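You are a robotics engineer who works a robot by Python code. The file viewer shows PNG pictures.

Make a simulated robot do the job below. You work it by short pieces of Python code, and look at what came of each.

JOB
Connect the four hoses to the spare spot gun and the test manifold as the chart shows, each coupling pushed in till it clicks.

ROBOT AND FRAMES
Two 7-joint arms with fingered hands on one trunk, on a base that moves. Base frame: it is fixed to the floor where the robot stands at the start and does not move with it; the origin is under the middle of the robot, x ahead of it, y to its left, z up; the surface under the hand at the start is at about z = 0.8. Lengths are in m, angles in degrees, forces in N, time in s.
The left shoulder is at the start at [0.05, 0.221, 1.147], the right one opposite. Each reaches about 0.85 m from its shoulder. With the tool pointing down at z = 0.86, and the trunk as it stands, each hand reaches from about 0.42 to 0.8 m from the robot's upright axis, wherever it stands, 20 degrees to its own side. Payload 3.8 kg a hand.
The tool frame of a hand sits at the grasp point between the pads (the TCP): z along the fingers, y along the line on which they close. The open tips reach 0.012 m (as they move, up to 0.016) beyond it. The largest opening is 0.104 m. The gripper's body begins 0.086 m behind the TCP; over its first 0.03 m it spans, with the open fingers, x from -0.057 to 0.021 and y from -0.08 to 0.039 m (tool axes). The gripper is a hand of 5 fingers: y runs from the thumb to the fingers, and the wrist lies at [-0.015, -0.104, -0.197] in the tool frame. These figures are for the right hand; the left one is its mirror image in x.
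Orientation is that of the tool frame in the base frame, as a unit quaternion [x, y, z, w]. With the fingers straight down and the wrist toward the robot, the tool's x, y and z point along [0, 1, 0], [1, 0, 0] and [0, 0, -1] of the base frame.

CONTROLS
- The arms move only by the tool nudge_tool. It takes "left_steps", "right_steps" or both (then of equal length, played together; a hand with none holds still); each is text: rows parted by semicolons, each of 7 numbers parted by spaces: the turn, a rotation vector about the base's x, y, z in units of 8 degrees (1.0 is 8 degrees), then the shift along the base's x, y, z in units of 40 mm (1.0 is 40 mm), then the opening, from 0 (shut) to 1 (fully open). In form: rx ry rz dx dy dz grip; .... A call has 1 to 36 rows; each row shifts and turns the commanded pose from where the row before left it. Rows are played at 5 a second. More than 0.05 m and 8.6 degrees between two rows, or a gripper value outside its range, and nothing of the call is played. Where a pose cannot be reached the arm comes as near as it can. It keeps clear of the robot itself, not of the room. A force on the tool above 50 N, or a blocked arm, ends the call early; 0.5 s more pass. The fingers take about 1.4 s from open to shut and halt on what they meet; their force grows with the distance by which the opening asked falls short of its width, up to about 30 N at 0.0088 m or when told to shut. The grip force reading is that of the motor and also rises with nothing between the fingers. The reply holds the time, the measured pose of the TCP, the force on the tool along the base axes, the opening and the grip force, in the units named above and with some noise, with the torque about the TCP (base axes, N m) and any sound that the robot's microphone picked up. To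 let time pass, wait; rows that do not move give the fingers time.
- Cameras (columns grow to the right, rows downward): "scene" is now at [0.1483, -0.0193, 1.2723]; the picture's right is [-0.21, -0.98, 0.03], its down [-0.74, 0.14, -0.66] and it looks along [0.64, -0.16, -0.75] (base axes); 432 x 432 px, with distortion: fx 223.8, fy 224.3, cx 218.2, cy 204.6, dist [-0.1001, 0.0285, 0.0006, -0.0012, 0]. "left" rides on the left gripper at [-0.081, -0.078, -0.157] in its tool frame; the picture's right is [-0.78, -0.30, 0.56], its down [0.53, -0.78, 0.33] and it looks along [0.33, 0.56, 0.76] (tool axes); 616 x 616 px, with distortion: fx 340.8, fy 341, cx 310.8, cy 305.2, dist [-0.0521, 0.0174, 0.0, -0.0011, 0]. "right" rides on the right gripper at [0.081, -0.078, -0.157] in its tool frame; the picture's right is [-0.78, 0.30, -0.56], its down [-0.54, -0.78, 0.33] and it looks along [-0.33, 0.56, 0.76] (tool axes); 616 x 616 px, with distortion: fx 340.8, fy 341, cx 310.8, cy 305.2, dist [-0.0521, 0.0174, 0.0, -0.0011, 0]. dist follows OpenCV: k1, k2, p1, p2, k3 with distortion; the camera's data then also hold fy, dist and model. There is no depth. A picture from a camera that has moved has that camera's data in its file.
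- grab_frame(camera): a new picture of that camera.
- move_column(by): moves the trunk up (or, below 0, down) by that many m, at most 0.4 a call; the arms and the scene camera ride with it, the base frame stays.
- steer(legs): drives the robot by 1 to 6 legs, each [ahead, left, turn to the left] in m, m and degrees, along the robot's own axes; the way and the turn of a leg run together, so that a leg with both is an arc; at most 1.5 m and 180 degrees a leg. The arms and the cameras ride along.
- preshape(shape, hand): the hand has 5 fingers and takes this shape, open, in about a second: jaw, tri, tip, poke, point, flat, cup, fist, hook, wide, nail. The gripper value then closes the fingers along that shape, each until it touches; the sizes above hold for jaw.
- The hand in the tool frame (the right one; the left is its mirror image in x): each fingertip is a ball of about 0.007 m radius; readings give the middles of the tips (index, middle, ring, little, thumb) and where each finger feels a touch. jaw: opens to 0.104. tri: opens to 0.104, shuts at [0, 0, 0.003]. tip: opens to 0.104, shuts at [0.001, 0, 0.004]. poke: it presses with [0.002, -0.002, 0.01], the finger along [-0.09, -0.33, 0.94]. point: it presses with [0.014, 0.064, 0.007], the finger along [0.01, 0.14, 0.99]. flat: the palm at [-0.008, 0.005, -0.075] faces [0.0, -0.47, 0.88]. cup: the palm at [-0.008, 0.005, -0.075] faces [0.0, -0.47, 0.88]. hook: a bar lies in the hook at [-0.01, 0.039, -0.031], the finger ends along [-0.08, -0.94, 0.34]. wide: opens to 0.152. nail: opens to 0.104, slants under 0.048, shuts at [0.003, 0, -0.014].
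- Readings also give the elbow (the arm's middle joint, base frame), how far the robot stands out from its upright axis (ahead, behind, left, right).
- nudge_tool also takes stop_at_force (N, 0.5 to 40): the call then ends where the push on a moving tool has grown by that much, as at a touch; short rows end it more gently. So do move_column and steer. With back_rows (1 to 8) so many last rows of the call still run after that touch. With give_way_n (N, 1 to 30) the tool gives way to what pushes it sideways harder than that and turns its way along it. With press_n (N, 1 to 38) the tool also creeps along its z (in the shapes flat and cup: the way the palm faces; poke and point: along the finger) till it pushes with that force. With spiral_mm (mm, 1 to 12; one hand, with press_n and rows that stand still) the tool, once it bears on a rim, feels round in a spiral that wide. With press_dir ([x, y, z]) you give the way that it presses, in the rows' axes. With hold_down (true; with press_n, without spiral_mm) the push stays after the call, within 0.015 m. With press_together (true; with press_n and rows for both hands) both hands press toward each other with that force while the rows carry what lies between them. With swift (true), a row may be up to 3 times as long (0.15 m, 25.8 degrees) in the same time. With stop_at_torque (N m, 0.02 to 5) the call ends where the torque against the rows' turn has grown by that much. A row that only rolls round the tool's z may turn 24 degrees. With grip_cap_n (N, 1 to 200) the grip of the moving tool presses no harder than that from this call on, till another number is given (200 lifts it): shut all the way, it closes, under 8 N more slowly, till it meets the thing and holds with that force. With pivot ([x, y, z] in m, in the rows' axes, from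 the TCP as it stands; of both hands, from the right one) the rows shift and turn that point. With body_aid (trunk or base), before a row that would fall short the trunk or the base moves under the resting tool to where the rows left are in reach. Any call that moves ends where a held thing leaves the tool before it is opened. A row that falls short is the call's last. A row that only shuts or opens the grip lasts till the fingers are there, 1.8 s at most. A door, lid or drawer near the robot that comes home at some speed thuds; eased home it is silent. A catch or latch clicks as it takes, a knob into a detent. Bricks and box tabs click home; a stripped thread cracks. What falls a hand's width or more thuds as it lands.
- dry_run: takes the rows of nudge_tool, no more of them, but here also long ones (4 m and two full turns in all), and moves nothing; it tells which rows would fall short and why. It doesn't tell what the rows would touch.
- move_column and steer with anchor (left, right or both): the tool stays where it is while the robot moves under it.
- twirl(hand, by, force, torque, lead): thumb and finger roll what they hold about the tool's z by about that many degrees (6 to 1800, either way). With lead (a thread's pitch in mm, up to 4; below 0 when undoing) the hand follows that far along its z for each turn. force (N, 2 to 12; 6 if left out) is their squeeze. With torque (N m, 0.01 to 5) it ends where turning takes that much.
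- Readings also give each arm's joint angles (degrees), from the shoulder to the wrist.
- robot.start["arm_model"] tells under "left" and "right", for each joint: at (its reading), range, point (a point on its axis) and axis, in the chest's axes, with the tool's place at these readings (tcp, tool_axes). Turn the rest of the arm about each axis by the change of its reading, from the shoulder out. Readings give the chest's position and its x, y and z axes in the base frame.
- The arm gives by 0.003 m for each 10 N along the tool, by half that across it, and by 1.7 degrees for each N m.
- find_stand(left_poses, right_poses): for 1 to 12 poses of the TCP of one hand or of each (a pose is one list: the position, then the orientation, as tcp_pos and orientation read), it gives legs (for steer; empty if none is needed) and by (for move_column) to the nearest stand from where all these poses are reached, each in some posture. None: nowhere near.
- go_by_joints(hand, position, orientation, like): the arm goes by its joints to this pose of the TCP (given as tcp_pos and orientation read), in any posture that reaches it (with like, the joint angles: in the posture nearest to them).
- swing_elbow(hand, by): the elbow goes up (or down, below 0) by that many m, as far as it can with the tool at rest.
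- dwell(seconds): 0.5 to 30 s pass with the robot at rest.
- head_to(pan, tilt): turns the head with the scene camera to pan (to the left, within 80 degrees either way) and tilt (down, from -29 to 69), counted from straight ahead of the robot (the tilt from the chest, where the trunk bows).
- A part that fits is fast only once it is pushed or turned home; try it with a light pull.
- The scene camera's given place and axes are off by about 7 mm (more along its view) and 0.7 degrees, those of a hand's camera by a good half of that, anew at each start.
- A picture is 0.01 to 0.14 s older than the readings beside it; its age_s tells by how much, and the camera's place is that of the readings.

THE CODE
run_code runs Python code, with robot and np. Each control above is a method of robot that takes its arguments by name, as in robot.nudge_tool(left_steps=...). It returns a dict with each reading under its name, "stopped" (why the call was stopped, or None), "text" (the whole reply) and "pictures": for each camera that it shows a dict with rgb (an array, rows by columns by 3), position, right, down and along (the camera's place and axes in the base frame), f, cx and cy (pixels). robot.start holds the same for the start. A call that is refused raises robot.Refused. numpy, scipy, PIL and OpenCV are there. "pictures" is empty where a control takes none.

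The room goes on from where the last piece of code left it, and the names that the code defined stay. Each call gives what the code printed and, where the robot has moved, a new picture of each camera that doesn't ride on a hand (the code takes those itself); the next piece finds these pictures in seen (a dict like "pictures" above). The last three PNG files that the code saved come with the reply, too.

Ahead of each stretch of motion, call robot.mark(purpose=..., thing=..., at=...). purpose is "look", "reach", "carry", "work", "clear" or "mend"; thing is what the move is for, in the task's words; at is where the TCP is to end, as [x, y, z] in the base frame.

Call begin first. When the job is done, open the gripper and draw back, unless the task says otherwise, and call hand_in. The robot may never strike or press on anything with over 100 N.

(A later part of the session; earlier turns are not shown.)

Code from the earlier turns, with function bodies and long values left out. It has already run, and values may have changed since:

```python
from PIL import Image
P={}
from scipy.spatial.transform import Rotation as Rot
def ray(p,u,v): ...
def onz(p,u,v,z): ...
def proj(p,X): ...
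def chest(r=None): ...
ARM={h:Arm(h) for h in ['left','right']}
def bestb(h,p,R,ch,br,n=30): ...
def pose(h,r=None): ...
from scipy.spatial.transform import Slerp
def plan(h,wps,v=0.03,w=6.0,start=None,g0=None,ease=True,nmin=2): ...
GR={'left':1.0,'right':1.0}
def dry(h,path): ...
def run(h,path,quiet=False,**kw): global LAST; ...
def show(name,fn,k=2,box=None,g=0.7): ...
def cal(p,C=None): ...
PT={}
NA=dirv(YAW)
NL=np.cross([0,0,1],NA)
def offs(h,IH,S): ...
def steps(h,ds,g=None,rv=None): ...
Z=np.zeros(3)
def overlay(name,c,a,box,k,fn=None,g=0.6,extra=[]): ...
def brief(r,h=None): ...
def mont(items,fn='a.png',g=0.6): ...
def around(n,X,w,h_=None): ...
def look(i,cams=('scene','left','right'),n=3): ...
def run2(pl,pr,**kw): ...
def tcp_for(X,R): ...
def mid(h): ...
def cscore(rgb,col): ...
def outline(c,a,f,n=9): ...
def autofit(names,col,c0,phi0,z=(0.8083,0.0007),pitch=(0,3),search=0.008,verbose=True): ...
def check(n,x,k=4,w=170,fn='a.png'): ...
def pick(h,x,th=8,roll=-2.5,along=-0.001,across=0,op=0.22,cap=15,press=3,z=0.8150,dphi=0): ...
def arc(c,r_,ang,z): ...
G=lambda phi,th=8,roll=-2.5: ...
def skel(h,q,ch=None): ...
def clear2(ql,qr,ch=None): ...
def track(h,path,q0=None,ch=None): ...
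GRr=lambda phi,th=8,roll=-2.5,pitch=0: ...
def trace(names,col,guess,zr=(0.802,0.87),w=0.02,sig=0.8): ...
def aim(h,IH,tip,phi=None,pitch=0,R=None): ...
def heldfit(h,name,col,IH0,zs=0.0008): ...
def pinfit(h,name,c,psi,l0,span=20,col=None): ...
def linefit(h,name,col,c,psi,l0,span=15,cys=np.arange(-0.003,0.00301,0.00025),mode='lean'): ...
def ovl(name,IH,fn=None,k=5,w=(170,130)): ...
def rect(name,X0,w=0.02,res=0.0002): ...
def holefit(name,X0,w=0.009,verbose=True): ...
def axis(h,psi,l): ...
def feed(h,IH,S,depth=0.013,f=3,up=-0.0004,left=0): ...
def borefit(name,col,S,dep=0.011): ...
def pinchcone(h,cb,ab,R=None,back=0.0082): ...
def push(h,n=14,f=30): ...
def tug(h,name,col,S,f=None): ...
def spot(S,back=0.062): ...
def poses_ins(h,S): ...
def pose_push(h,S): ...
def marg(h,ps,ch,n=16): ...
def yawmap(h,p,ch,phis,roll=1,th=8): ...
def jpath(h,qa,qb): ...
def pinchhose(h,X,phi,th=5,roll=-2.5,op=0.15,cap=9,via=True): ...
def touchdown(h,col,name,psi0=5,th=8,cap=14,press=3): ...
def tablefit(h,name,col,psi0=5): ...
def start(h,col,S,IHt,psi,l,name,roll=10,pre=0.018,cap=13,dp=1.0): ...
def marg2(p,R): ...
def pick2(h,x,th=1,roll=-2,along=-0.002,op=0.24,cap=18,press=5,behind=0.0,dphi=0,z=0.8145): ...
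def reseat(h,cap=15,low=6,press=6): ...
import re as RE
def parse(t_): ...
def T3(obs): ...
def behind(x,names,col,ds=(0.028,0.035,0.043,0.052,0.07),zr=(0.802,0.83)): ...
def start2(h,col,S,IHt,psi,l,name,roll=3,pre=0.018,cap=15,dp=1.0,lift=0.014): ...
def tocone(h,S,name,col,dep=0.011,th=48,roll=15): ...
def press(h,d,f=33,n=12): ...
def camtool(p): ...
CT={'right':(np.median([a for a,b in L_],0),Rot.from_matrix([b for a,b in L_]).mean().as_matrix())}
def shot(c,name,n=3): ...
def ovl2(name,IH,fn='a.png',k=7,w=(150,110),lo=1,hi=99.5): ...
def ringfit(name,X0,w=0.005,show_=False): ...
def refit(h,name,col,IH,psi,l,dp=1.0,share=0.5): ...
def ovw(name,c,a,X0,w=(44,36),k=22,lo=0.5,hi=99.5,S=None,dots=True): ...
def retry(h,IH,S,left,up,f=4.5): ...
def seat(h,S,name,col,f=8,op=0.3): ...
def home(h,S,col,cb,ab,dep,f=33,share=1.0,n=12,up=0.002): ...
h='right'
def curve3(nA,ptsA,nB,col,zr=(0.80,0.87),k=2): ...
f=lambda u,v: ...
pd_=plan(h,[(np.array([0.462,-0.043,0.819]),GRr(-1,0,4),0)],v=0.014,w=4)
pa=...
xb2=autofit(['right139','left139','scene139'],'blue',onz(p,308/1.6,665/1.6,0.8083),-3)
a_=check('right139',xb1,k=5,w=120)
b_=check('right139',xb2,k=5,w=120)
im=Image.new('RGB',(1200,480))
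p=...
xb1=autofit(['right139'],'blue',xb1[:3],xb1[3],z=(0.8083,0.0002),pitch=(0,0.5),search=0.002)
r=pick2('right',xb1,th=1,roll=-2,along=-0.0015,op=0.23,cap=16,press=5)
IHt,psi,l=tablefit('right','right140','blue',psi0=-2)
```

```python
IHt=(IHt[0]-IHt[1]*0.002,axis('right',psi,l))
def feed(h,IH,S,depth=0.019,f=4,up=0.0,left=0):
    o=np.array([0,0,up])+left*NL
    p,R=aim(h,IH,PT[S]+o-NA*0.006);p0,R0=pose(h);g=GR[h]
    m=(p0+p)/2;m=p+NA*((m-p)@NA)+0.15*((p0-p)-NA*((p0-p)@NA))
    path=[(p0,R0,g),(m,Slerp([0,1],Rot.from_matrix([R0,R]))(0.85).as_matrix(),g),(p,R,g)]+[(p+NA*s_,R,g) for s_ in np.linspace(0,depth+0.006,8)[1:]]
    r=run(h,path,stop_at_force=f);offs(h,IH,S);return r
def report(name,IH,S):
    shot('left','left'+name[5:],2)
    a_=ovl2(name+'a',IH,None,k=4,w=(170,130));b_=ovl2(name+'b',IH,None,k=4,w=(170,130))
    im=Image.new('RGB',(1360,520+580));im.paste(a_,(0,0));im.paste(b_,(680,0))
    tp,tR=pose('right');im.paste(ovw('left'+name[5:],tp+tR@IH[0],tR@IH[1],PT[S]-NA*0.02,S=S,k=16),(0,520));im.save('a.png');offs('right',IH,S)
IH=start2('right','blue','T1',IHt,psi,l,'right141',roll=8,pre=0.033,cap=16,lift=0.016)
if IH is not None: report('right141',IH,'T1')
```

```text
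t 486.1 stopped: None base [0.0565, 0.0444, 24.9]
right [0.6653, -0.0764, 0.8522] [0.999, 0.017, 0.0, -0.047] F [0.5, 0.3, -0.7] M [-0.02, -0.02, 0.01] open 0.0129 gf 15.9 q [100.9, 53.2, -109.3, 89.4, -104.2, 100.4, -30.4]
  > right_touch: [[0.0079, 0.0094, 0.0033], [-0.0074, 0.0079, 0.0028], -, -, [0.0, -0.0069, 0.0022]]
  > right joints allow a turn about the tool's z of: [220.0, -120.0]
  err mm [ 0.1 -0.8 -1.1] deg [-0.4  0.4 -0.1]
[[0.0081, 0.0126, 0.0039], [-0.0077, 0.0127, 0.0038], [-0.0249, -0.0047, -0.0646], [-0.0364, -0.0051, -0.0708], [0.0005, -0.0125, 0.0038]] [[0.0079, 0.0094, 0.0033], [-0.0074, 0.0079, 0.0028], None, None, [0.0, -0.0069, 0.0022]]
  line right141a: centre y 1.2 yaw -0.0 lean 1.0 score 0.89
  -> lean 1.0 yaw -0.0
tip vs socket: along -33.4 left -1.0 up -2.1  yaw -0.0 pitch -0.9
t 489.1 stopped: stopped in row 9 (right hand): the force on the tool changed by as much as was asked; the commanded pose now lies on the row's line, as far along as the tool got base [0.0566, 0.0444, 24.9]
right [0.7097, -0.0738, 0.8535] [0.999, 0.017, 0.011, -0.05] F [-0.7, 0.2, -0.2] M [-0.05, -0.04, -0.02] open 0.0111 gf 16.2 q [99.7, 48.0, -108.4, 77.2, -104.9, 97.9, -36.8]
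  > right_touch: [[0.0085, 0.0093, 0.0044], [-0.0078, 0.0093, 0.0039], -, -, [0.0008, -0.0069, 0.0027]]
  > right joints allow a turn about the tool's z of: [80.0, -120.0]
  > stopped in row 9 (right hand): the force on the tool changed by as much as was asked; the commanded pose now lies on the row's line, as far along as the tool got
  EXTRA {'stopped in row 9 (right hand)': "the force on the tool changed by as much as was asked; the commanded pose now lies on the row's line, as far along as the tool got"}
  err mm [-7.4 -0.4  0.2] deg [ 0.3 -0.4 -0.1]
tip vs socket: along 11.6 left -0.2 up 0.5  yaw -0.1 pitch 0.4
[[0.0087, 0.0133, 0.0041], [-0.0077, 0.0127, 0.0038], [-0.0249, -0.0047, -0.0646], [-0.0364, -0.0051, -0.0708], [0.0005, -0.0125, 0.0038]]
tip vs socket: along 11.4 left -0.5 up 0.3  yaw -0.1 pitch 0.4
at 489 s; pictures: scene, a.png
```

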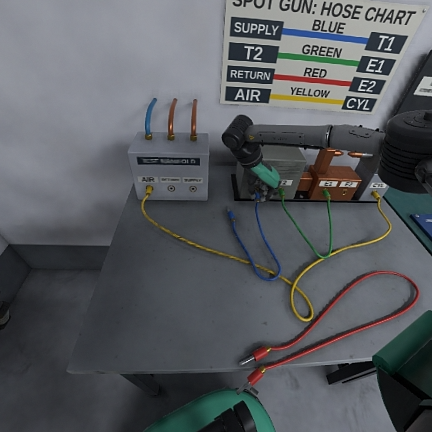

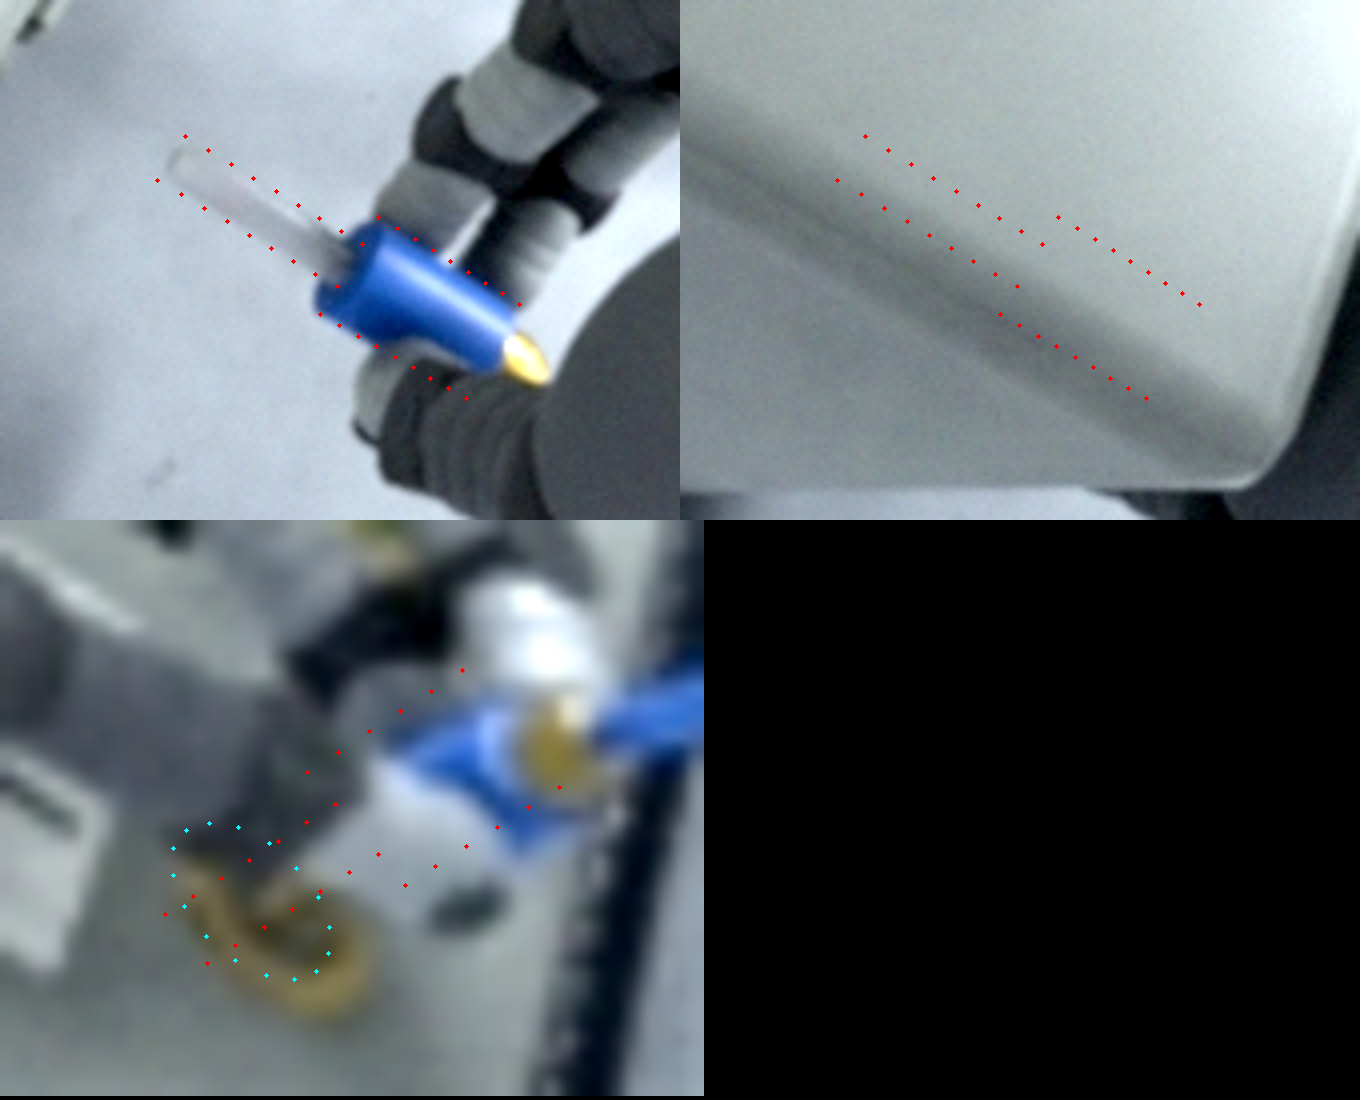

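```python
def seat(h,S,col,f=7,op=0.3,dep=0.011):
    robot.mark(purpose='work',thing=col+' hose coupling into '+S,at=(pose(h)[0]+NA*0.005).tolist())
    p0=pose(h)[0];n=max(1,int(round((0.024-dep)/0.004)))
    r=robot.nudge_tool(**{h+'_steps':steps(h,[NA*0.004]*n,0)},stop_at_force=f);brief(r,h);adv=(pose(h)[0]-p0)@NA;print('adv %.1f'%(adv*1e3))
    r=robot.nudge_tool(**{h+'_steps':steps(h,[Z],op)});GR[h]=op;brief(r,h)
    return dep+adv
dep=seat('right','T1','blue',dep=0.0115)
cb,ab,dep=tocone('right','T1','right142','blue',dep=min(dep,0.02))
```

```text
t 490.4 stopped: stopped in row 3 (right hand): the force on the tool changed by as much as was asked; the commanded pose now lies on the row's line, as far along as the tool got base [0.0567, 0.0444, 24.9]
right [0.715, -0.0731, 0.854] [0.999, 0.017, 0.008, -0.05] F [1.5, -0.4, 0.7] M [0.02, 0.01, 0.07] open 0.0128 gf 16.0 q [99.4, 46.9, -108.2, 75.0, -104.8, 97.8, -38.1]
  > right_touch: [[0.0083, 0.0081, 0.0039], [-0.0087, 0.0081, 0.0033], -, -, [0.0012, -0.0067, 0.0035]]
  > right joints allow a turn about the tool's z of: [70.0, -120.0]
  > stopped in row 3 (right hand): the force on the tool changed by as much as was asked; the commanded pose now lies on the row's line, as far along as the tool got
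  EXTRA {'stopped in row 3 (right hand)': "the force on the tool changed by as much as was asked; the commanded pose now lies on the row's line, as far along as the tool got"}
adv 5.5
t 492.1 stopped: None base [0.0565, 0.0444, 24.9]
right [0.714, -0.0717, 0.854] [0.999, 0.016, 0.008, -0.05] F [-0.2, -0.5, 0.3] M [0.05, 0.03, 0.0] open 0.0314 gf 0.1 q [99.3, 46.9, -108.2, 75.0, -104.7, 97.8, -38.1]
  > left_mean force: [-0.17, 0.19, 0.2]
  > right_mean force: [0.25, -0.26, 0.72]
  > right joints allow a turn about the tool's z of: [70.0, -120.0]
margins [17, 18, 20, 22, 24, 25, 26, 26, 22, 19]
t 494.4 stopped: None base [0.0565, 0.0444, 24.9]
right [0.6907, -0.0778, 0.8541] [0.906, -0.034, 0.402, -0.128] F [0.4, 0.0, -0.2] M [-0.01, -0.02, 0.0] open 0.0318 gf 0.0 q [95.0, 64.1, -113.3, 113.8, -145.9, 89.4, 16.9]
  > right joints allow a turn about the tool's z of: [160.0, -30.0]
  err mm [-0.4 -2.  -1.8] deg [ 0.  -0.2  0.3]
t 495.3 stopped: None base [0.0565, 0.0444, 24.9]
right [0.6926, -0.0785, 0.8563] [0.906, -0.034, 0.402, -0.127] F [1.2, 0.0, 0.4] M [0.0, 0.01, 0.02] open 0.0982 gf 0.1 q [95.1, 64.2, -113.3, 113.8, -145.8, 89.4, 16.8]
bore T1: depth 17.7 mm yaw -1.7 pitch 0.5 score 16.4
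at 495 s; pictures: scene, a.png
```

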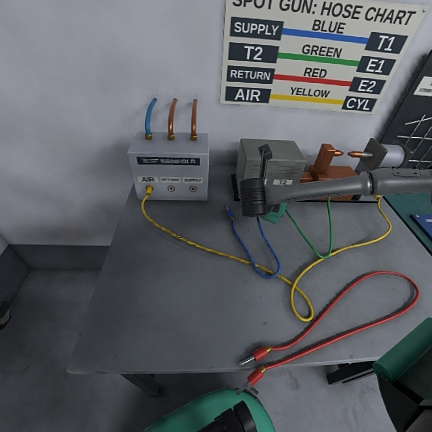

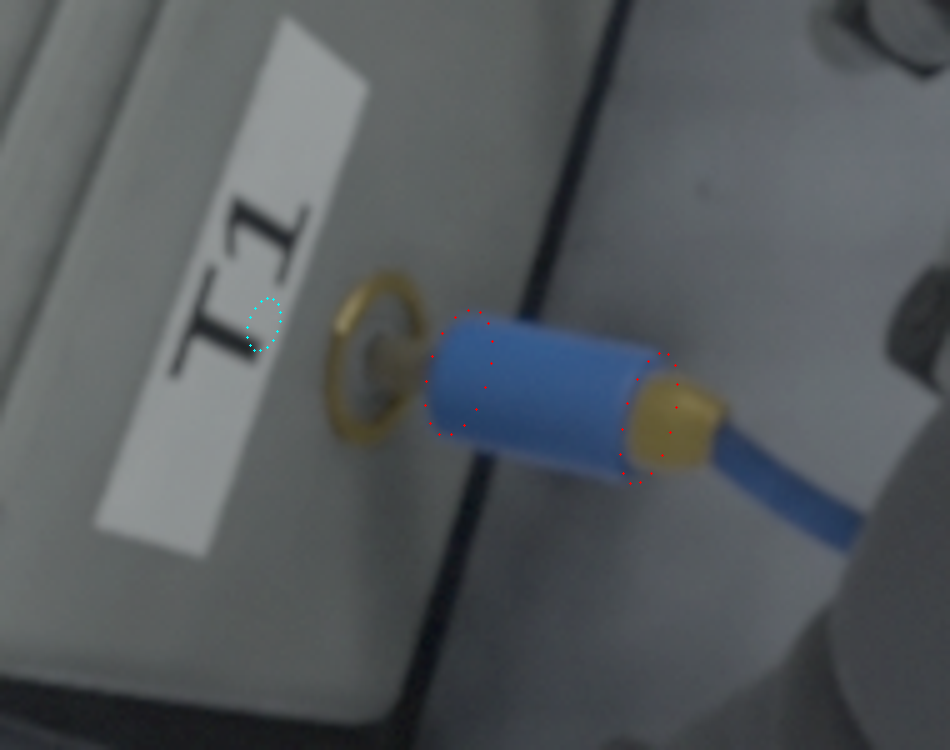

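```python
r=home('right','T1','blue',cb-[0,0,0.0005],ab,dep,f=32,n=11,up=0.0012,share=0.3)
if r.get('heard') and 'snap' in r['heard']:
    robot.mark(purpose='work',thing='blue hose coupling in T1, light pull',at=(pose('right')[0]-NA*0.003).tolist())
    tug('right','right143','blue','T1',f=min(33,-np.array(r['right_contact_force'])@NA))
    look(143,('scene','left'));show('scene143','a.png',k=2.5);show('right143','c.png',k=1.6)
else:
    shot('right','right143',1);cb2,ab2,d2=borefit('right143','blue','T1',0.025);overlay('right143',cb2,ab2,around('right143',cb2,190,150),5,'a.png')
```

```text
err [ 0.7 -0.9  0.7]
t 499.6 stopped: None base [0.0565, 0.0444, 24.9]
right [0.6935, -0.0739, 0.8512] [0.907, -0.036, 0.4, -0.126] F [-2.2, -1.8, -0.8] M [0.0, 0.03, -0.1] open 0.0 gf 19.9 q [94.4, 62.8, -113.2, 112.4, -145.6, 89.2, 17.3]
  > left_mean force: [-0.21, 0.02, 0.08]
  > right_mean force: [-2.18, -1.49, 0.24]
  > right_touch: [[0.0027, 0.0062, 0.0061], -, -, -, [0.0014, -0.0031, 0.0037]]
  > right joints allow a turn about the tool's z of: [160.0, -30.0]
mid vs cone along -0.9 left -0.2 up -1.0 [0.0012, 0.0091, 0.0047] [-0.0017, -0.0075, 0.0029]
straighten [ 0.  -0.4  1.5]
t 502.1 stopped: None base [0.0564, 0.0445, 24.9]
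right [0.7126, -0.0718, 0.8537] [0.908, -0.037, 0.397, -0.126] F [-26.3, 1.5, 1.0] M [0.06, 0.17, -0.26] open 0.0 gf 30.0 q [94.3, 61.1, -112.0, 107.6, -143.9, 87.1, 14.6]
  > left_mean force: [-0.07, -0.1, -0.15]
  > right_mean force: [-20.47, 0.36, 0.12]
  > right_touch: [[0.0009, 0.0105, 0.0038], -, -, -, [-0.0038, -0.001, 0.0017]]
  > right joints allow a turn about the tool's z of: [170.0, -40.0]
  > heard: snap
  EXTRA {'heard': 'snap'}
advanced 19.2 mm heard snap [[-0.0004, 0.0115, 0.0059], [-0.0084, -0.0025, -0.0576], [-0.0249, -0.0049, -0.0653], [-0.0368, -0.006, -0.0699], [-0.0061, -0.0052, 0.002]]
t 503.2 stopped: None base [0.0567, 0.0445, 24.9]
right [0.7083, -0.072, 0.8529] [0.905, -0.039, 0.404, -0.127] F [6.3, 0.9, -0.3] M [0.01, 0.03, -0.09] open 0.0 gf 30.1 q [94.0, 61.8, -111.9, 109.6, -145.0, 88.3, 16.0]
  > left_mean force: [0.0, -0.52, 0.05]
  > right_mean force: [4.33, 1.01, -0.36]
  > right_touch: [[0.0008, 0.0089, 0.0049], -, -, -, [-0.0021, -0.0003, 0.0034]]
  > right joints allow a turn about the tool's z of: [160.0, -40.0]
pull 4.4 N
t 503.9 stopped: None base [0.0564, 0.0444, 24.9]
right [0.7086, -0.074, 0.8528] [0.907, -0.037, 0.401, -0.126] F [1.1, 0.2, -0.2] M [0.02, 0.0, -0.02] open 0.0227 gf 0.1 q [94.0, 61.9, -111.9, 109.5, -145.0, 88.2, 15.8]
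  > right joints allow a turn about the tool's z of: [160.0, -40.0]
bore T1: depth 29.9 mm yaw 2.1 pitch 0.5 score 17.5
at 504 s; pictures: scene, a.png, c.png
```

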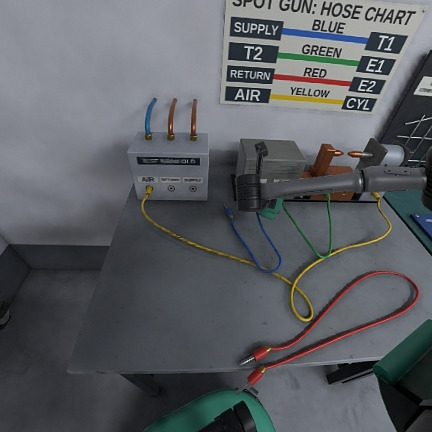

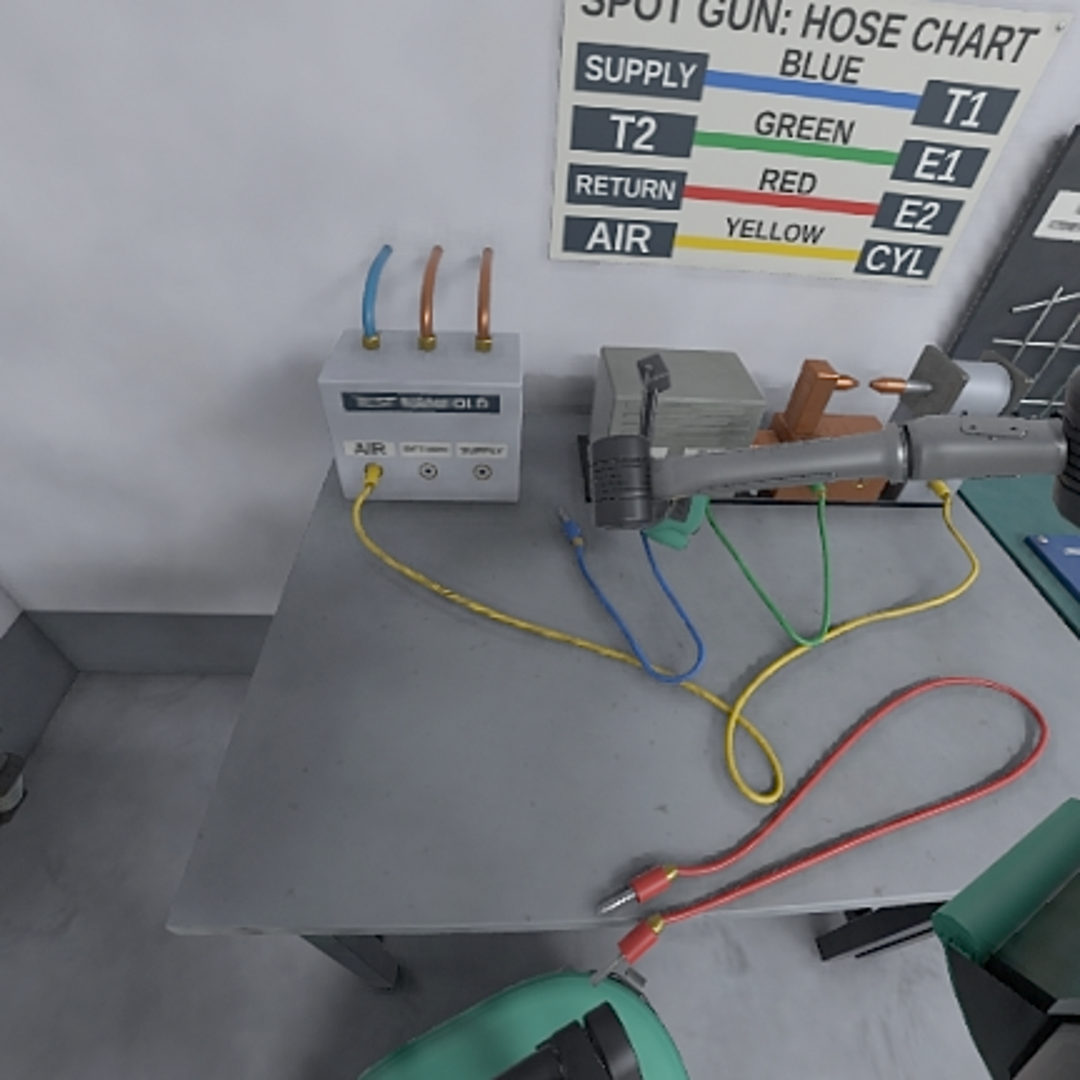

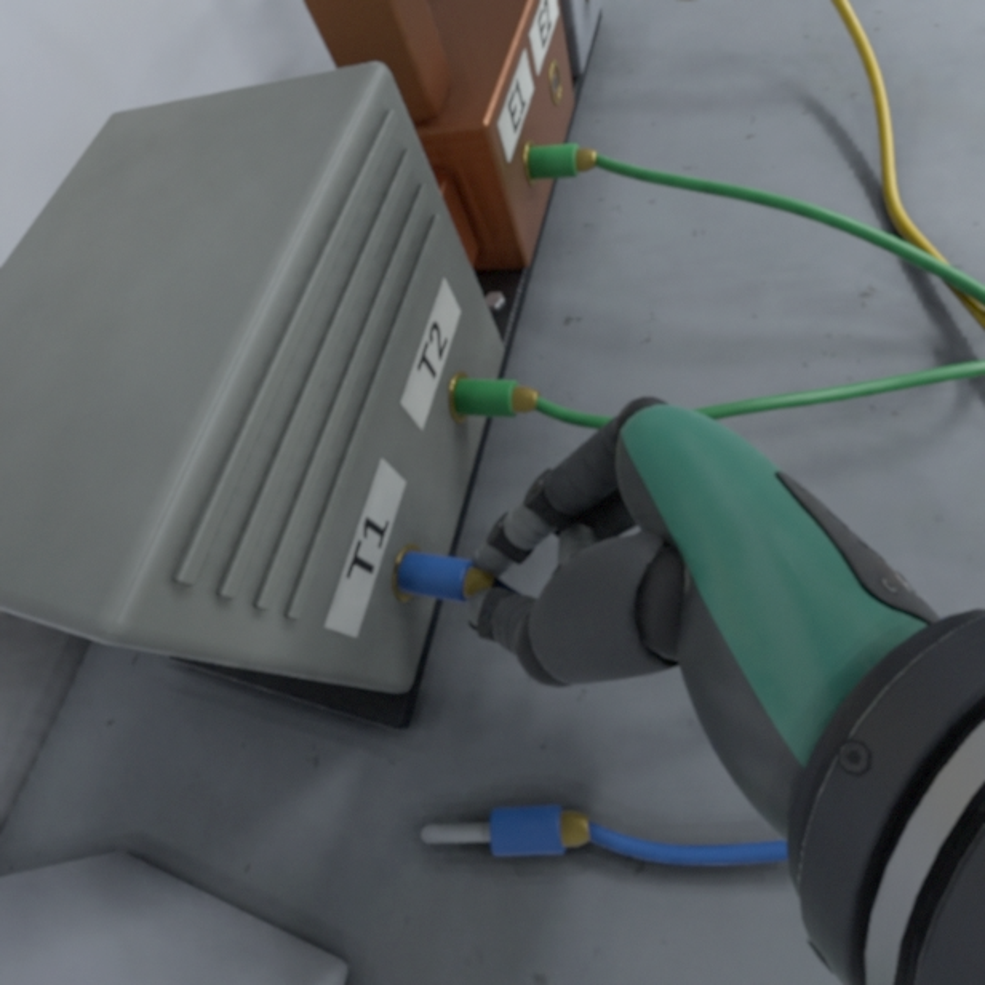

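```python
p=cal(P['right143'])
xb2=autofit(['right143','scene143'],'blue',onz(p,527/1.6,831/1.6,0.8083),18,z=(0.8083,0.0003),pitch=(0,1))
check('right143',xb2,k=5,w=160)
ch=chest()
for f in (20,30,38,45):
    R=GRr(f,1,-2);print(f,bestb('right',[xb2[0],xb2[1],0.812],R,ch,1,30),'lens',(np.array([xb2[0],xb2[1],0.812])+R@CT['right'][0]).round(3))
sp=spot('SUPPLY',0.115);print(sp,bestb('right',sp,GRr(-3,1,-2),ch,1,30))
```

```text
auto [0.6834 0.0052 0.8082] phi 19.5 pitch 0.2 score 40.6
20 (21, [99, 34, -117, 79, -109, 94, -37]) lens [0.728 0.11  0.967]
30 (22, [97, 39, -114, 85, -117, 93, -43]) lens [0.709 0.116 0.967]
38 (26, [100, 41, -117, 89, -120, 89, -48]) lens [0.693 0.119 0.967]
45 (25, [92, 46, -106, 93, -130, 90, -55]) lens [0.68  0.119 0.967]
[0.6224 0.1122 0.814 ] (15, [100, 10, -124, 59, -82, 100, -17])
at 504 s; pictures: a.png
```

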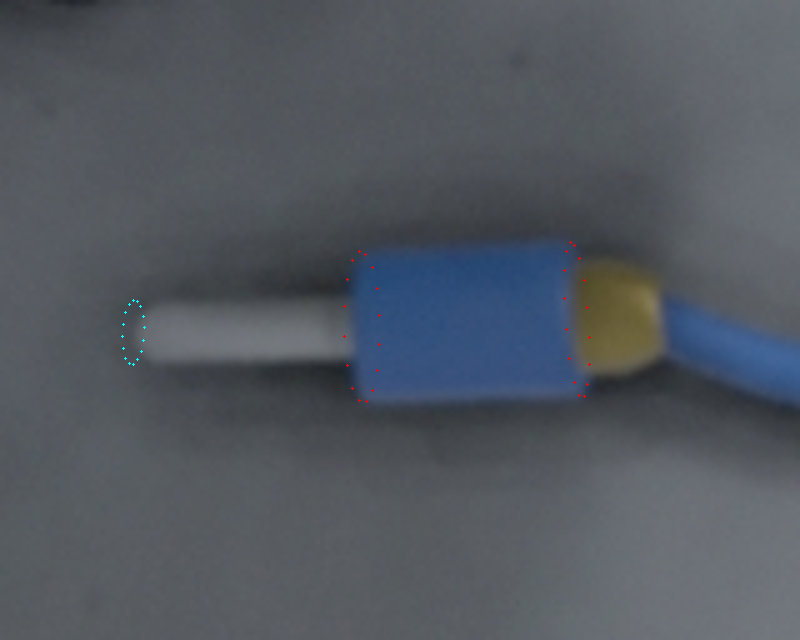

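```python
robot.mark(purpose='reach',thing='blue hose coupling for SUPPLY',at=[0.682,0.005,0.812])
r=robot.preshape(shape='tri',hand=h);GR[h]=1;brief(r,h)
tp,tR=pose(h)
wp=[(tp+[-0.014,0.006,0.028],GRr(5,40,13),0.7),(np.array([0.675,-0.02,0.872]),GRr(22,15,4),0.3),(np.array([0.679,0.003,0.836]),GRr(30,3,-1),0.25)]
pa=plan(h,wp,v=0.018,w=6)
tq=track(h,pa);print(len(pa),[int(ARM[h].margin(q[None])[0]) for q,e in tq],tq[-1][0].round())
r=dry(h,pa)
if 'every row' in r['text']:
    r=run(h,pa)
    shot('right','right144',3)
    xb2=autofit(['right144'],'blue',xb2[:3],xb2[3],z=(0.8083,0.0002),pitch=(0,0.5),search=0.003);ringfit('right144',PT['SUPPLY'])
    r=pick2('right',xb2,th=1,roll=-2,along=-0.0012,op=0.25,cap=18,press=5,dphi=10)
    shot('right','right145',2)
    IHt,psi,l=tablefit('right','right145','blue',psi0=0)
    ovl2('right145',IHt);print(r['right_fingertips'],r.get('right_touch'),P['right145']['tool'][0]);show('right144','b.png',k=1.6)
```

```text
t 504.9 stopped: None base [0.0566, 0.0444, 24.9]
right [0.7084, -0.074, 0.8527] [0.907, -0.037, 0.401, -0.126] F [0.0, -0.2, -0.4] M [0.02, -0.01, 0.0] open 0.1009 gf 0.2 q [94.0, 61.9, -112.0, 109.6, -145.0, 88.2, 15.7]
13 [19, 21, 24, 24, 24, 23, 22, 21, 21, 20, 20, 20, 20] [  99.   43. -112.   90. -118.   95.  -43.]
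dry 12 rows: every row is in reach
right fingertips at the last pose, as now bent (base frame): [[0.714, -0.041, 0.835], [0.697, -0.048, 0.833], [0.65, -0.004, 0.89], [0.639, -0.009, 0.896], [0.648, 0.055, 0.833]]
t 507.9 stopped: None base [0.0565, 0.0444, 24.9]
right [0.6783, 0.0056, 0.8372] [0.965, 0.26, 0.028, -0.001] F [-0.4, 0.7, 0.4] M [0.01, 0.05, -0.01] open 0.0261 gf 0.1 q [99.9, 42.7, -111.9, 91.0, -117.6, 94.5, -42.3]
  > right joints allow a turn about the tool's z of: [240.0, -100.0]
  err mm [-0.7  2.6  1.2] deg [0.3 0.  0.1]
auto [0.6837 0.0074 0.8083] phi 20.5 pitch -0.1 score 19.7
right144 dir [ 0.22  0.01 -0.97] L 0.16 ring (np.float64(0.0), np.float64(1.6), np.float64(0.066)) hole (np.float64(0.0), np.float64(2.2), np.float64(0.567))
stop None err [-0.2  2.4 -0.8] F [-0.2, 0.5, 0.3]
t 510.8 stopped: None base [0.0565, 0.0444, 24.9]
right [0.6823, 0.0069, 0.8118] [0.964, 0.265, 0.017, 0.019] F [-0.4, -0.7, 5.9] M [0.02, 0.03, -0.02] open 0.0183 gf 18.8 q [96.9, 39.0, -113.1, 85.7, -118.5, 93.3, -43.3]
  > left_mean force: [0.02, 0.09, -0.05]
  > right_mean force: [-0.22, 0.08, 3.35]
  > right_touch: [[0.009, 0.0118, 0.0036], [-0.0092, 0.0089, 0.0027], -, -, [0.0005, -0.007, 0.0032]]
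  > right joints allow a turn about the tool's z of: [100.0, -100.0]
tips along/across/up [[10.4, -13.8, 1.3], [-8.8, -15.4, 2.1], [-3.3, 11.9, 2.0]]
auto [0.6838 0.0054 0.8085] phi 25.6 pitch -0.0 score 16.5
  line right145: centre y 2.5 yaw 6.9 lean 1.4 score 1.64
  centre [0.9 2.5 3.3]
[[0.0092, 0.0156, 0.0031], [-0.01, 0.0138, 0.0018], [-0.0251, -0.0061, -0.0651], [-0.0354, -0.0057, -0.0701], [0.0003, -0.012, 0.001]] [[0.009, 0.0118, 0.0036], [-0.0092, 0.0089, 0.0027], None, None, [0.0005, -0.007, 0.0032]] [0.6815 0.0074 0.8116]
at 511 s; pictures: scene, a.png, b.png
```

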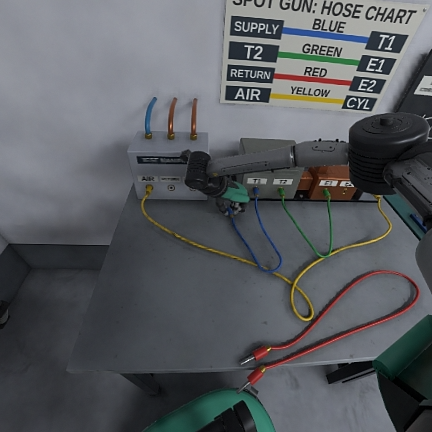

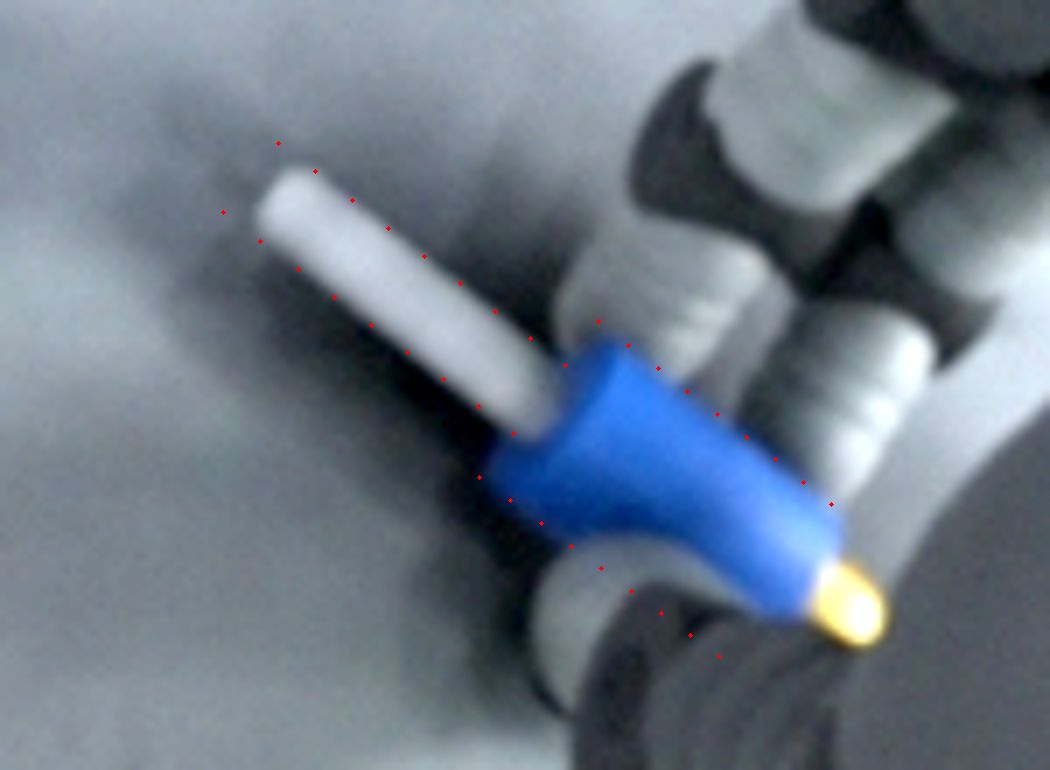

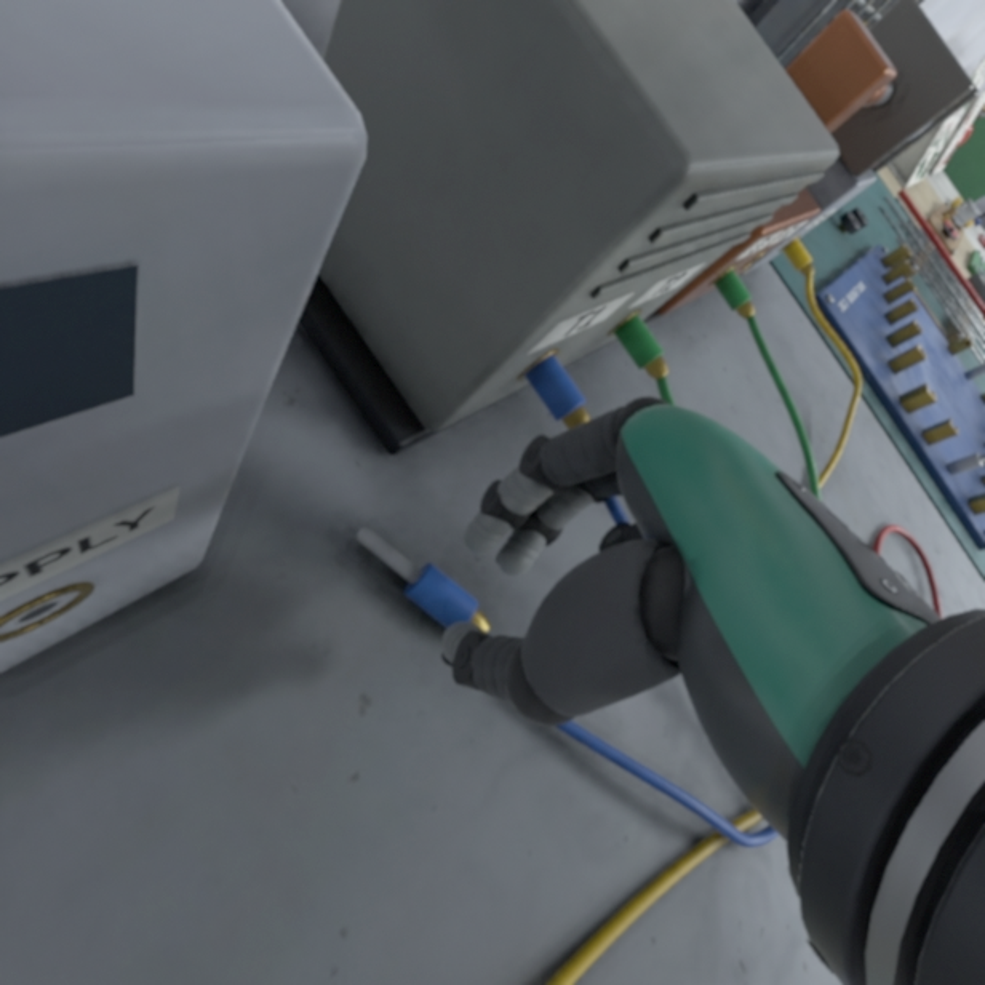

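```python
sp=spot('SUPPLY',0.113)
robot.mark(purpose='carry',thing='blue hose coupling to SUPPLY',at=[sp[0],sp[1],0.811])
wp=[(np.array([0.662,0.045,0.8165]),GRr(27,1,-2),0),(np.array([0.636,0.092,0.8165]),GRr(13,1,-2),0),(np.array([sp[0],sp[1],0.8135]),GRr(0,1,-2),0)]
pa=plan(h,wp,v=0.018,w=6);print([int(ARM[h].margin(q[None])[0]) for q,e in track(h,pa)])
r=run(h,pa,grip_cap_n=18);print(r['right_fingertips'])
shot('right','right146',1)
if r['right_opening']>0.006:
    r=reseat(h,cap=18,low=8,press=8)
    shot('right','right147',4);IHt,psi,l=tablefit('right','right147','blue',psi0=-1)
    mont([('right146',(220,300,390,430),4),('right147',(220,300,390,430),4)],'b.png');ovl2('right147',IHt);print(P['right147']['tool'][0]);o=ringfit('right147',PT['SUPPLY'])
    shot('scene','scene147',2);show('scene147','c.png',k=2.5)
```

```text
[21, 20, 19, 18, 16, 13, 10, 8, 7, 6, 5]
t 513.4 stopped: None base [0.0565, 0.0444, 24.9]
right [0.6265, 0.1102, 0.8135] [1.0, -0.001, 0.008, 0.014] F [0.3, -0.7, 0.1] M [-0.01, -0.02, 0.04] open 0.0169 gf 17.8 q [91.6, 15.2, -107.1, 60.4, -99.2, 107.2, -19.0]
  > right_touch: [[0.0089, 0.0089, 0.0032], [-0.0097, 0.0109, 0.0028], -, -, [-0.0007, -0.0062, 0.0022]]
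  > right joints allow a turn about the tool's z of: [190.0, -150.0]
  err mm [ 2.1 -2.1  0. ] deg [ 0.4  0.1 -0.1]
[[0.0093, 0.0139, 0.0028], [-0.0102, 0.0137, 0.0028], [-0.0251, -0.0053, -0.0651], [-0.0375, -0.0058, -0.0699], [-0.0009, -0.0107, 0.0012]]
low [0.626, 0.1113, 0.8118] 0.0191 [-1.0, 0.3, 7.7]
t 516.5 stopped: None base [0.0565, 0.0444, 24.9]
right [0.626, 0.1115, 0.812] [1.0, -0.002, 0.009, 0.015] F [-0.5, -0.2, 4.1] M [0.0, -0.02, 0.07] open 0.0157 gf 17.8 q [91.4, 15.0, -107.1, 60.0, -99.3, 107.1, -19.1]
  > left_mean force: [0.09, 0.26, -0.05]
  > right_mean force: [-0.5, -0.43, 5.82]
  > right_touch: [[0.0081, 0.0089, 0.004], [-0.0097, 0.0099, 0.0038], -, -, [-0.0005, -0.0055, 0.0034]]
  > right joints allow a turn about the tool's z of: [190.0, -150.0]
[[0.0081, 0.0144, 0.0029], [-0.0093, 0.0144, 0.0026], [-0.0253, -0.0042, -0.0653], [-0.0369, -0.0054, -0.0704], [0.0005, -0.0109, 0.0019]] [0.6303 0.1097 0.8097]
auto [0.6276 0.1103 0.8084] phi 4.0 pitch 0.1 score 15.8
  line right147: centre y 1.4 yaw -3.8 lean 0.7 score 1.41
  centre [2.5 1.4 2.8]
[0.6251 0.1118 0.8111]
right147 dir [ 0.2  -0.53 -0.82] L 0.15 ring (np.float64(-2.8), np.float64(-4.4), np.float64(0.078)) hole (np.float64(-2.2), np.float64(-3.4), np.float64(0.404))
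at 517 s; pictures: scene, b.png, a.png, c.png
```

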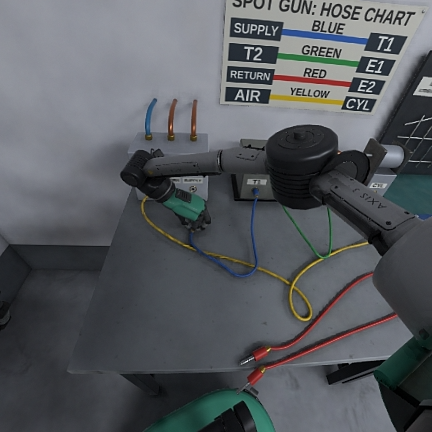

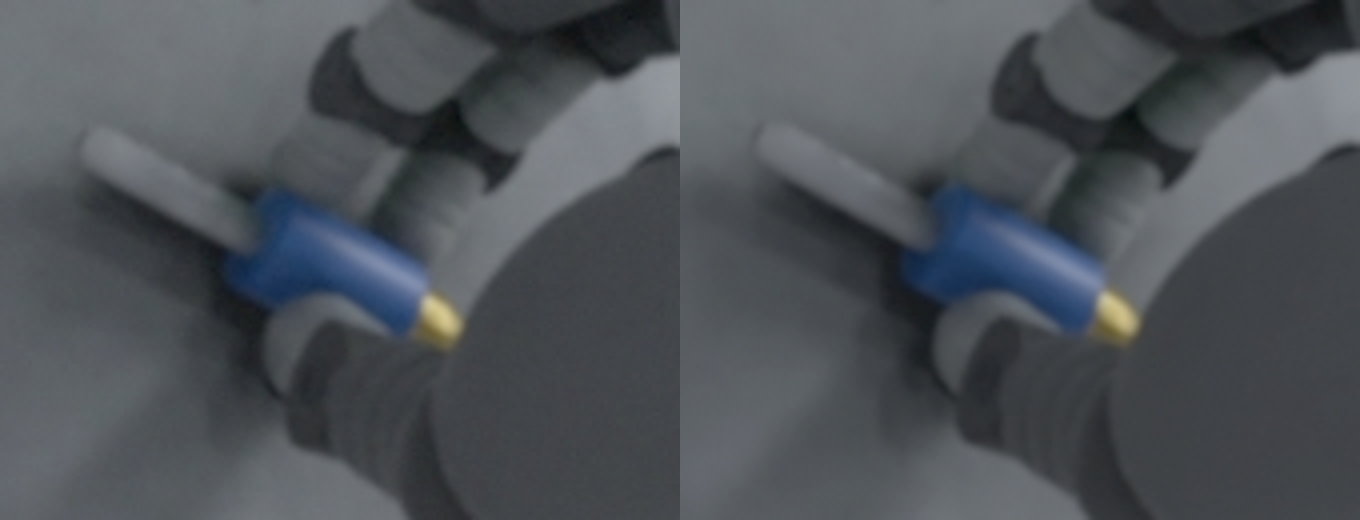

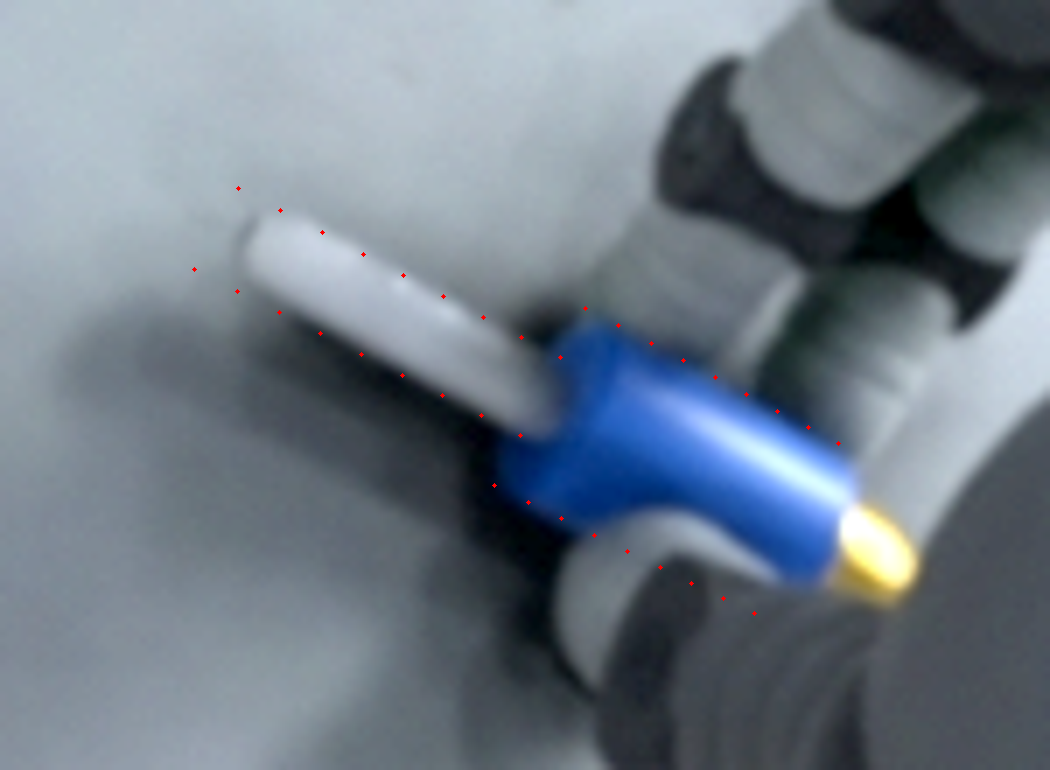

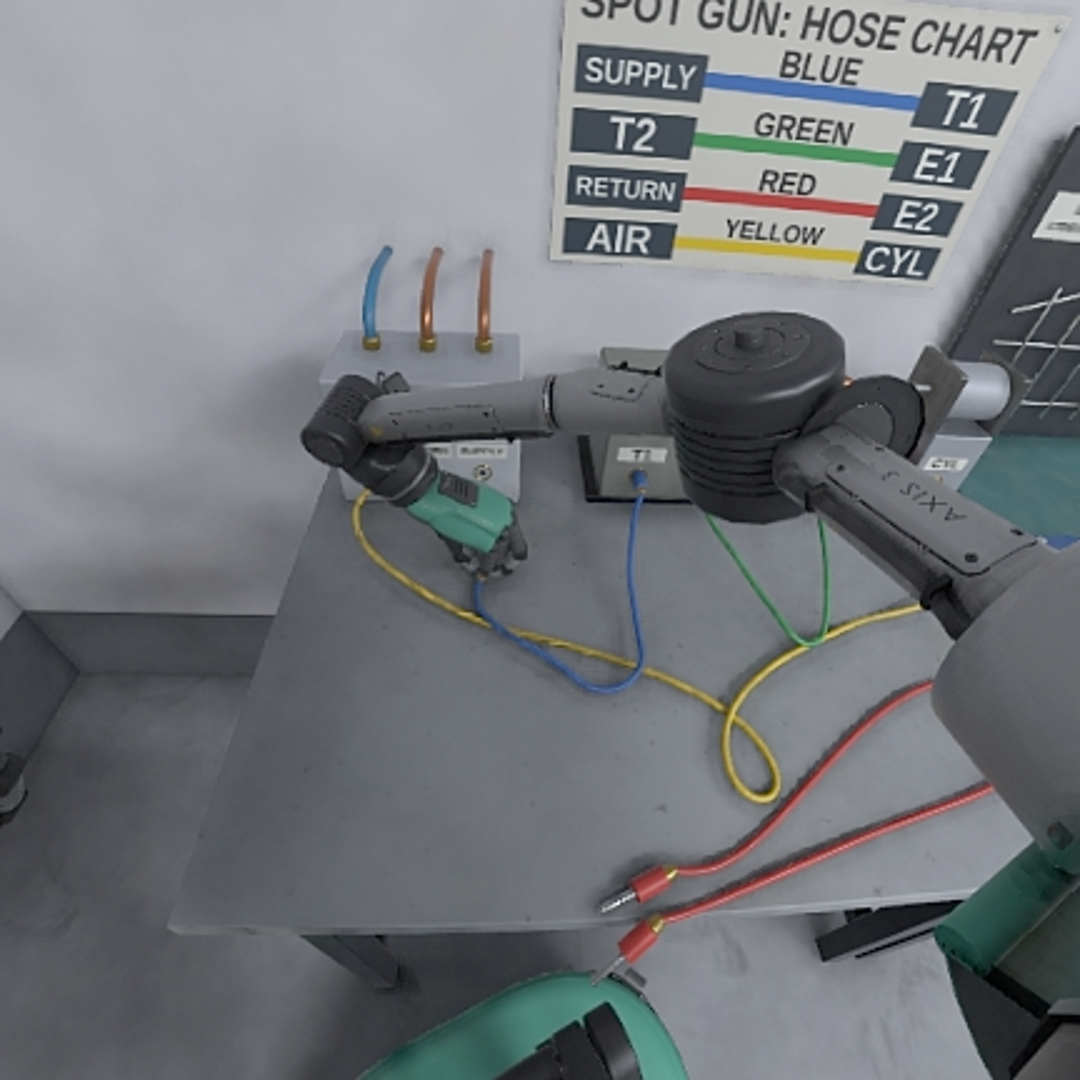

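```python
for nm,s,r_ in (('SUP fit',(485,345),(334,757)),('RET fit',(429,344),(407,810)),('AIR fit',(372,344),(474,855)),('SUP end',(487,252),(150,975))):
    print(nm,T3([('scene137',s[0],s[1]-2,2.5),('right137',*r_,1.6)]))
p=cal(P['right137'])
for u,v in ((407,830),(400,860),(375,905),(330,950)): print(onz(p,u/1.6,v/1.6,1.0).round(3),end=' ');o,d=ray(p,u/1.6,v/1.6);print((o+d*(0.186-o[1])/d[1]).round(3))
# camera box from left117
print(T3([('left117',(86/4),(60+290/4),1),('scene117',200+378/5,110+185/5,1)]),P['right117']['position'])
print(T3([('left117',(130/4),(60+322/4),1),('scene117',200+403/5,110+203/5,1)]))
```

```text
SUP fit (array([0.8174, 0.1183, 0.9738]), array([0.7, 0.7]))
RET fit (array([0.8156, 0.1835, 0.9736]), array([1.4, 1.4]))
AIR fit (array([0.8133, 0.2493, 0.9722]), array([1.4, 1.4]))
SUP end (array([0.97  , 0.1268, 1.0312]), array([1., 1.]))
[0.806 0.178 1.   ] [0.815 0.186 0.99 ]
[0.828 0.194 1.   ] [0.819 0.186 1.009]
[0.869 0.212 1.   ] [0.837 0.186 1.028]
[0.923 0.221 1.   ] [0.873 0.186 1.037]
(array([ 0.6797, -0.0835,  1.0284]), array([0.4, 0.4])) [ 0.7009 -0.112   0.9983]
(array([ 0.6968, -0.1039,  1.0101]), array([0., 0.]))
at 517 s; pictures: none, as the robot has not moved
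```

```python
PT['SUPPLY']=np.array([0.7368,0.1165,0.8494])
psi=-3.0;IHt=(IHt[0]-IHt[1]*0.0022,axis('right',psi,l))
p_,R_=aim(h,IHt,PT['SUPPLY']+NA*0.016,R=Rot.from_rotvec(NA*np.radians(13)).as_matrix()@pose(h)[1])
tq=track(h,plan(h,[(p_,R_,0)],v=0.02));print([int(ARM[h].margin(q[None])[0]) for q,e in tq],tq[-1][0].round(),p_+R_@CT['right'][0])
feed.__defaults__=(0.016,4,0.0,0)
IH=start2('right','blue','SUPPLY',IHt,psi,l,'right148',roll=13,pre=0.035,cap=18,lift=0.017)
if IH is not None:
    a_=ovl2('right148a',IH,None,k=5,w=(170,130));a_.save('a.png');offs('right',IH,'SUPPLY')
```

```text
[8, 8, 10, 11, 13, 15, 15] [  94.   14. -102.   42.  -98.   99.  -37.] [0.7905 0.161  1.0215]
t 518.0 stopped: None base [0.0565, 0.0444, 24.9]
right [0.6591, 0.115, 0.8525] [0.995, -0.005, -0.009, -0.099] F [0.0, -0.4, 0.5] M [0.0, -0.02, 0.04] open 0.0149 gf 17.4 q [97.2, 22.8, -105.0, 63.5, -93.3, 100.0, -24.4]
  > right_touch: [[0.0082, 0.0095, 0.0038], [-0.0095, 0.0089, 0.0033], -, -, [0.0011, -0.0061, 0.0038]]
  > right joints allow a turn about the tool's z of: [60.0, -140.0]
  err mm [0.7 0.4 0.1] deg [0.2 0.2 0.3]
[[0.0074, 0.0133, 0.0026], [-0.0093, 0.0144, 0.0026], [-0.0253, -0.0042, -0.0653], [-0.0369, -0.0054, -0.0704], [0.0012, -0.0109, 0.0016]] [[0.0082, 0.0095, 0.0038], [-0.0095, 0.0089, 0.0033], None, None, [0.0011, -0.0061, 0.0038]]
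  line right148a: centre y 0.8 yaw -3.0 lean -3.8 score 0.73
  -> lean -1.8 yaw -1.9
tip vs socket: along -34.6 left -0.3 up 0.5  yaw -1.0 pitch 1.1
t 521.6 stopped: stopped in row 9 (right hand): the force on the tool changed by as much as was asked; the commanded pose now lies on the row's line, as far along as the tool got base [0.0566, 0.0444, 24.9]
right [0.7014, 0.1146, 0.8493] [0.995, 0.002, -0.02, -0.096] F [-1.3, -0.1, 1.0] M [-0.02, -0.01, 0.0] open 0.0128 gf 17.9 q [95.3, 14.9, -105.3, 43.5, -94.0, 99.3, -37.8]
  > right_touch: [[0.0092, 0.0074, 0.0048], [-0.0097, 0.0088, 0.006], -, -, [0.0003, -0.006, 0.0038]]
  > right joints allow a turn about the tool's z of: [10.0, -130.0]
  > stopped in row 9 (right hand): the force on the tool changed by as much as was asked; the commanded pose now lies on the row's line, as far along as the tool got
  EXTRA {'stopped in row 9 (right hand)': "the force on the tool changed by as much as was asked; the commanded pose now lies on the row's line, as far along as the tool got"}
  err mm [-8.  -1.1 -3. ] deg [-0.3  0.1 -0.1]
tip vs socket: along 8.0 left -1.0 up -3.1  yaw -0.1 pitch -0.1
[[0.0097, 0.0131, 0.004], [-0.01, 0.0118, 0.0025], [-0.0253, -0.0042, -0.0653], [-0.0369, -0.0054, -0.0704], [-0.0014, -0.0112, 0.0015]]
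tip vs socket: along 8.2 left -0.3 up -2.7  yaw -0.1 pitch -0.1
at 522 s; pictures: scene, a.png
```

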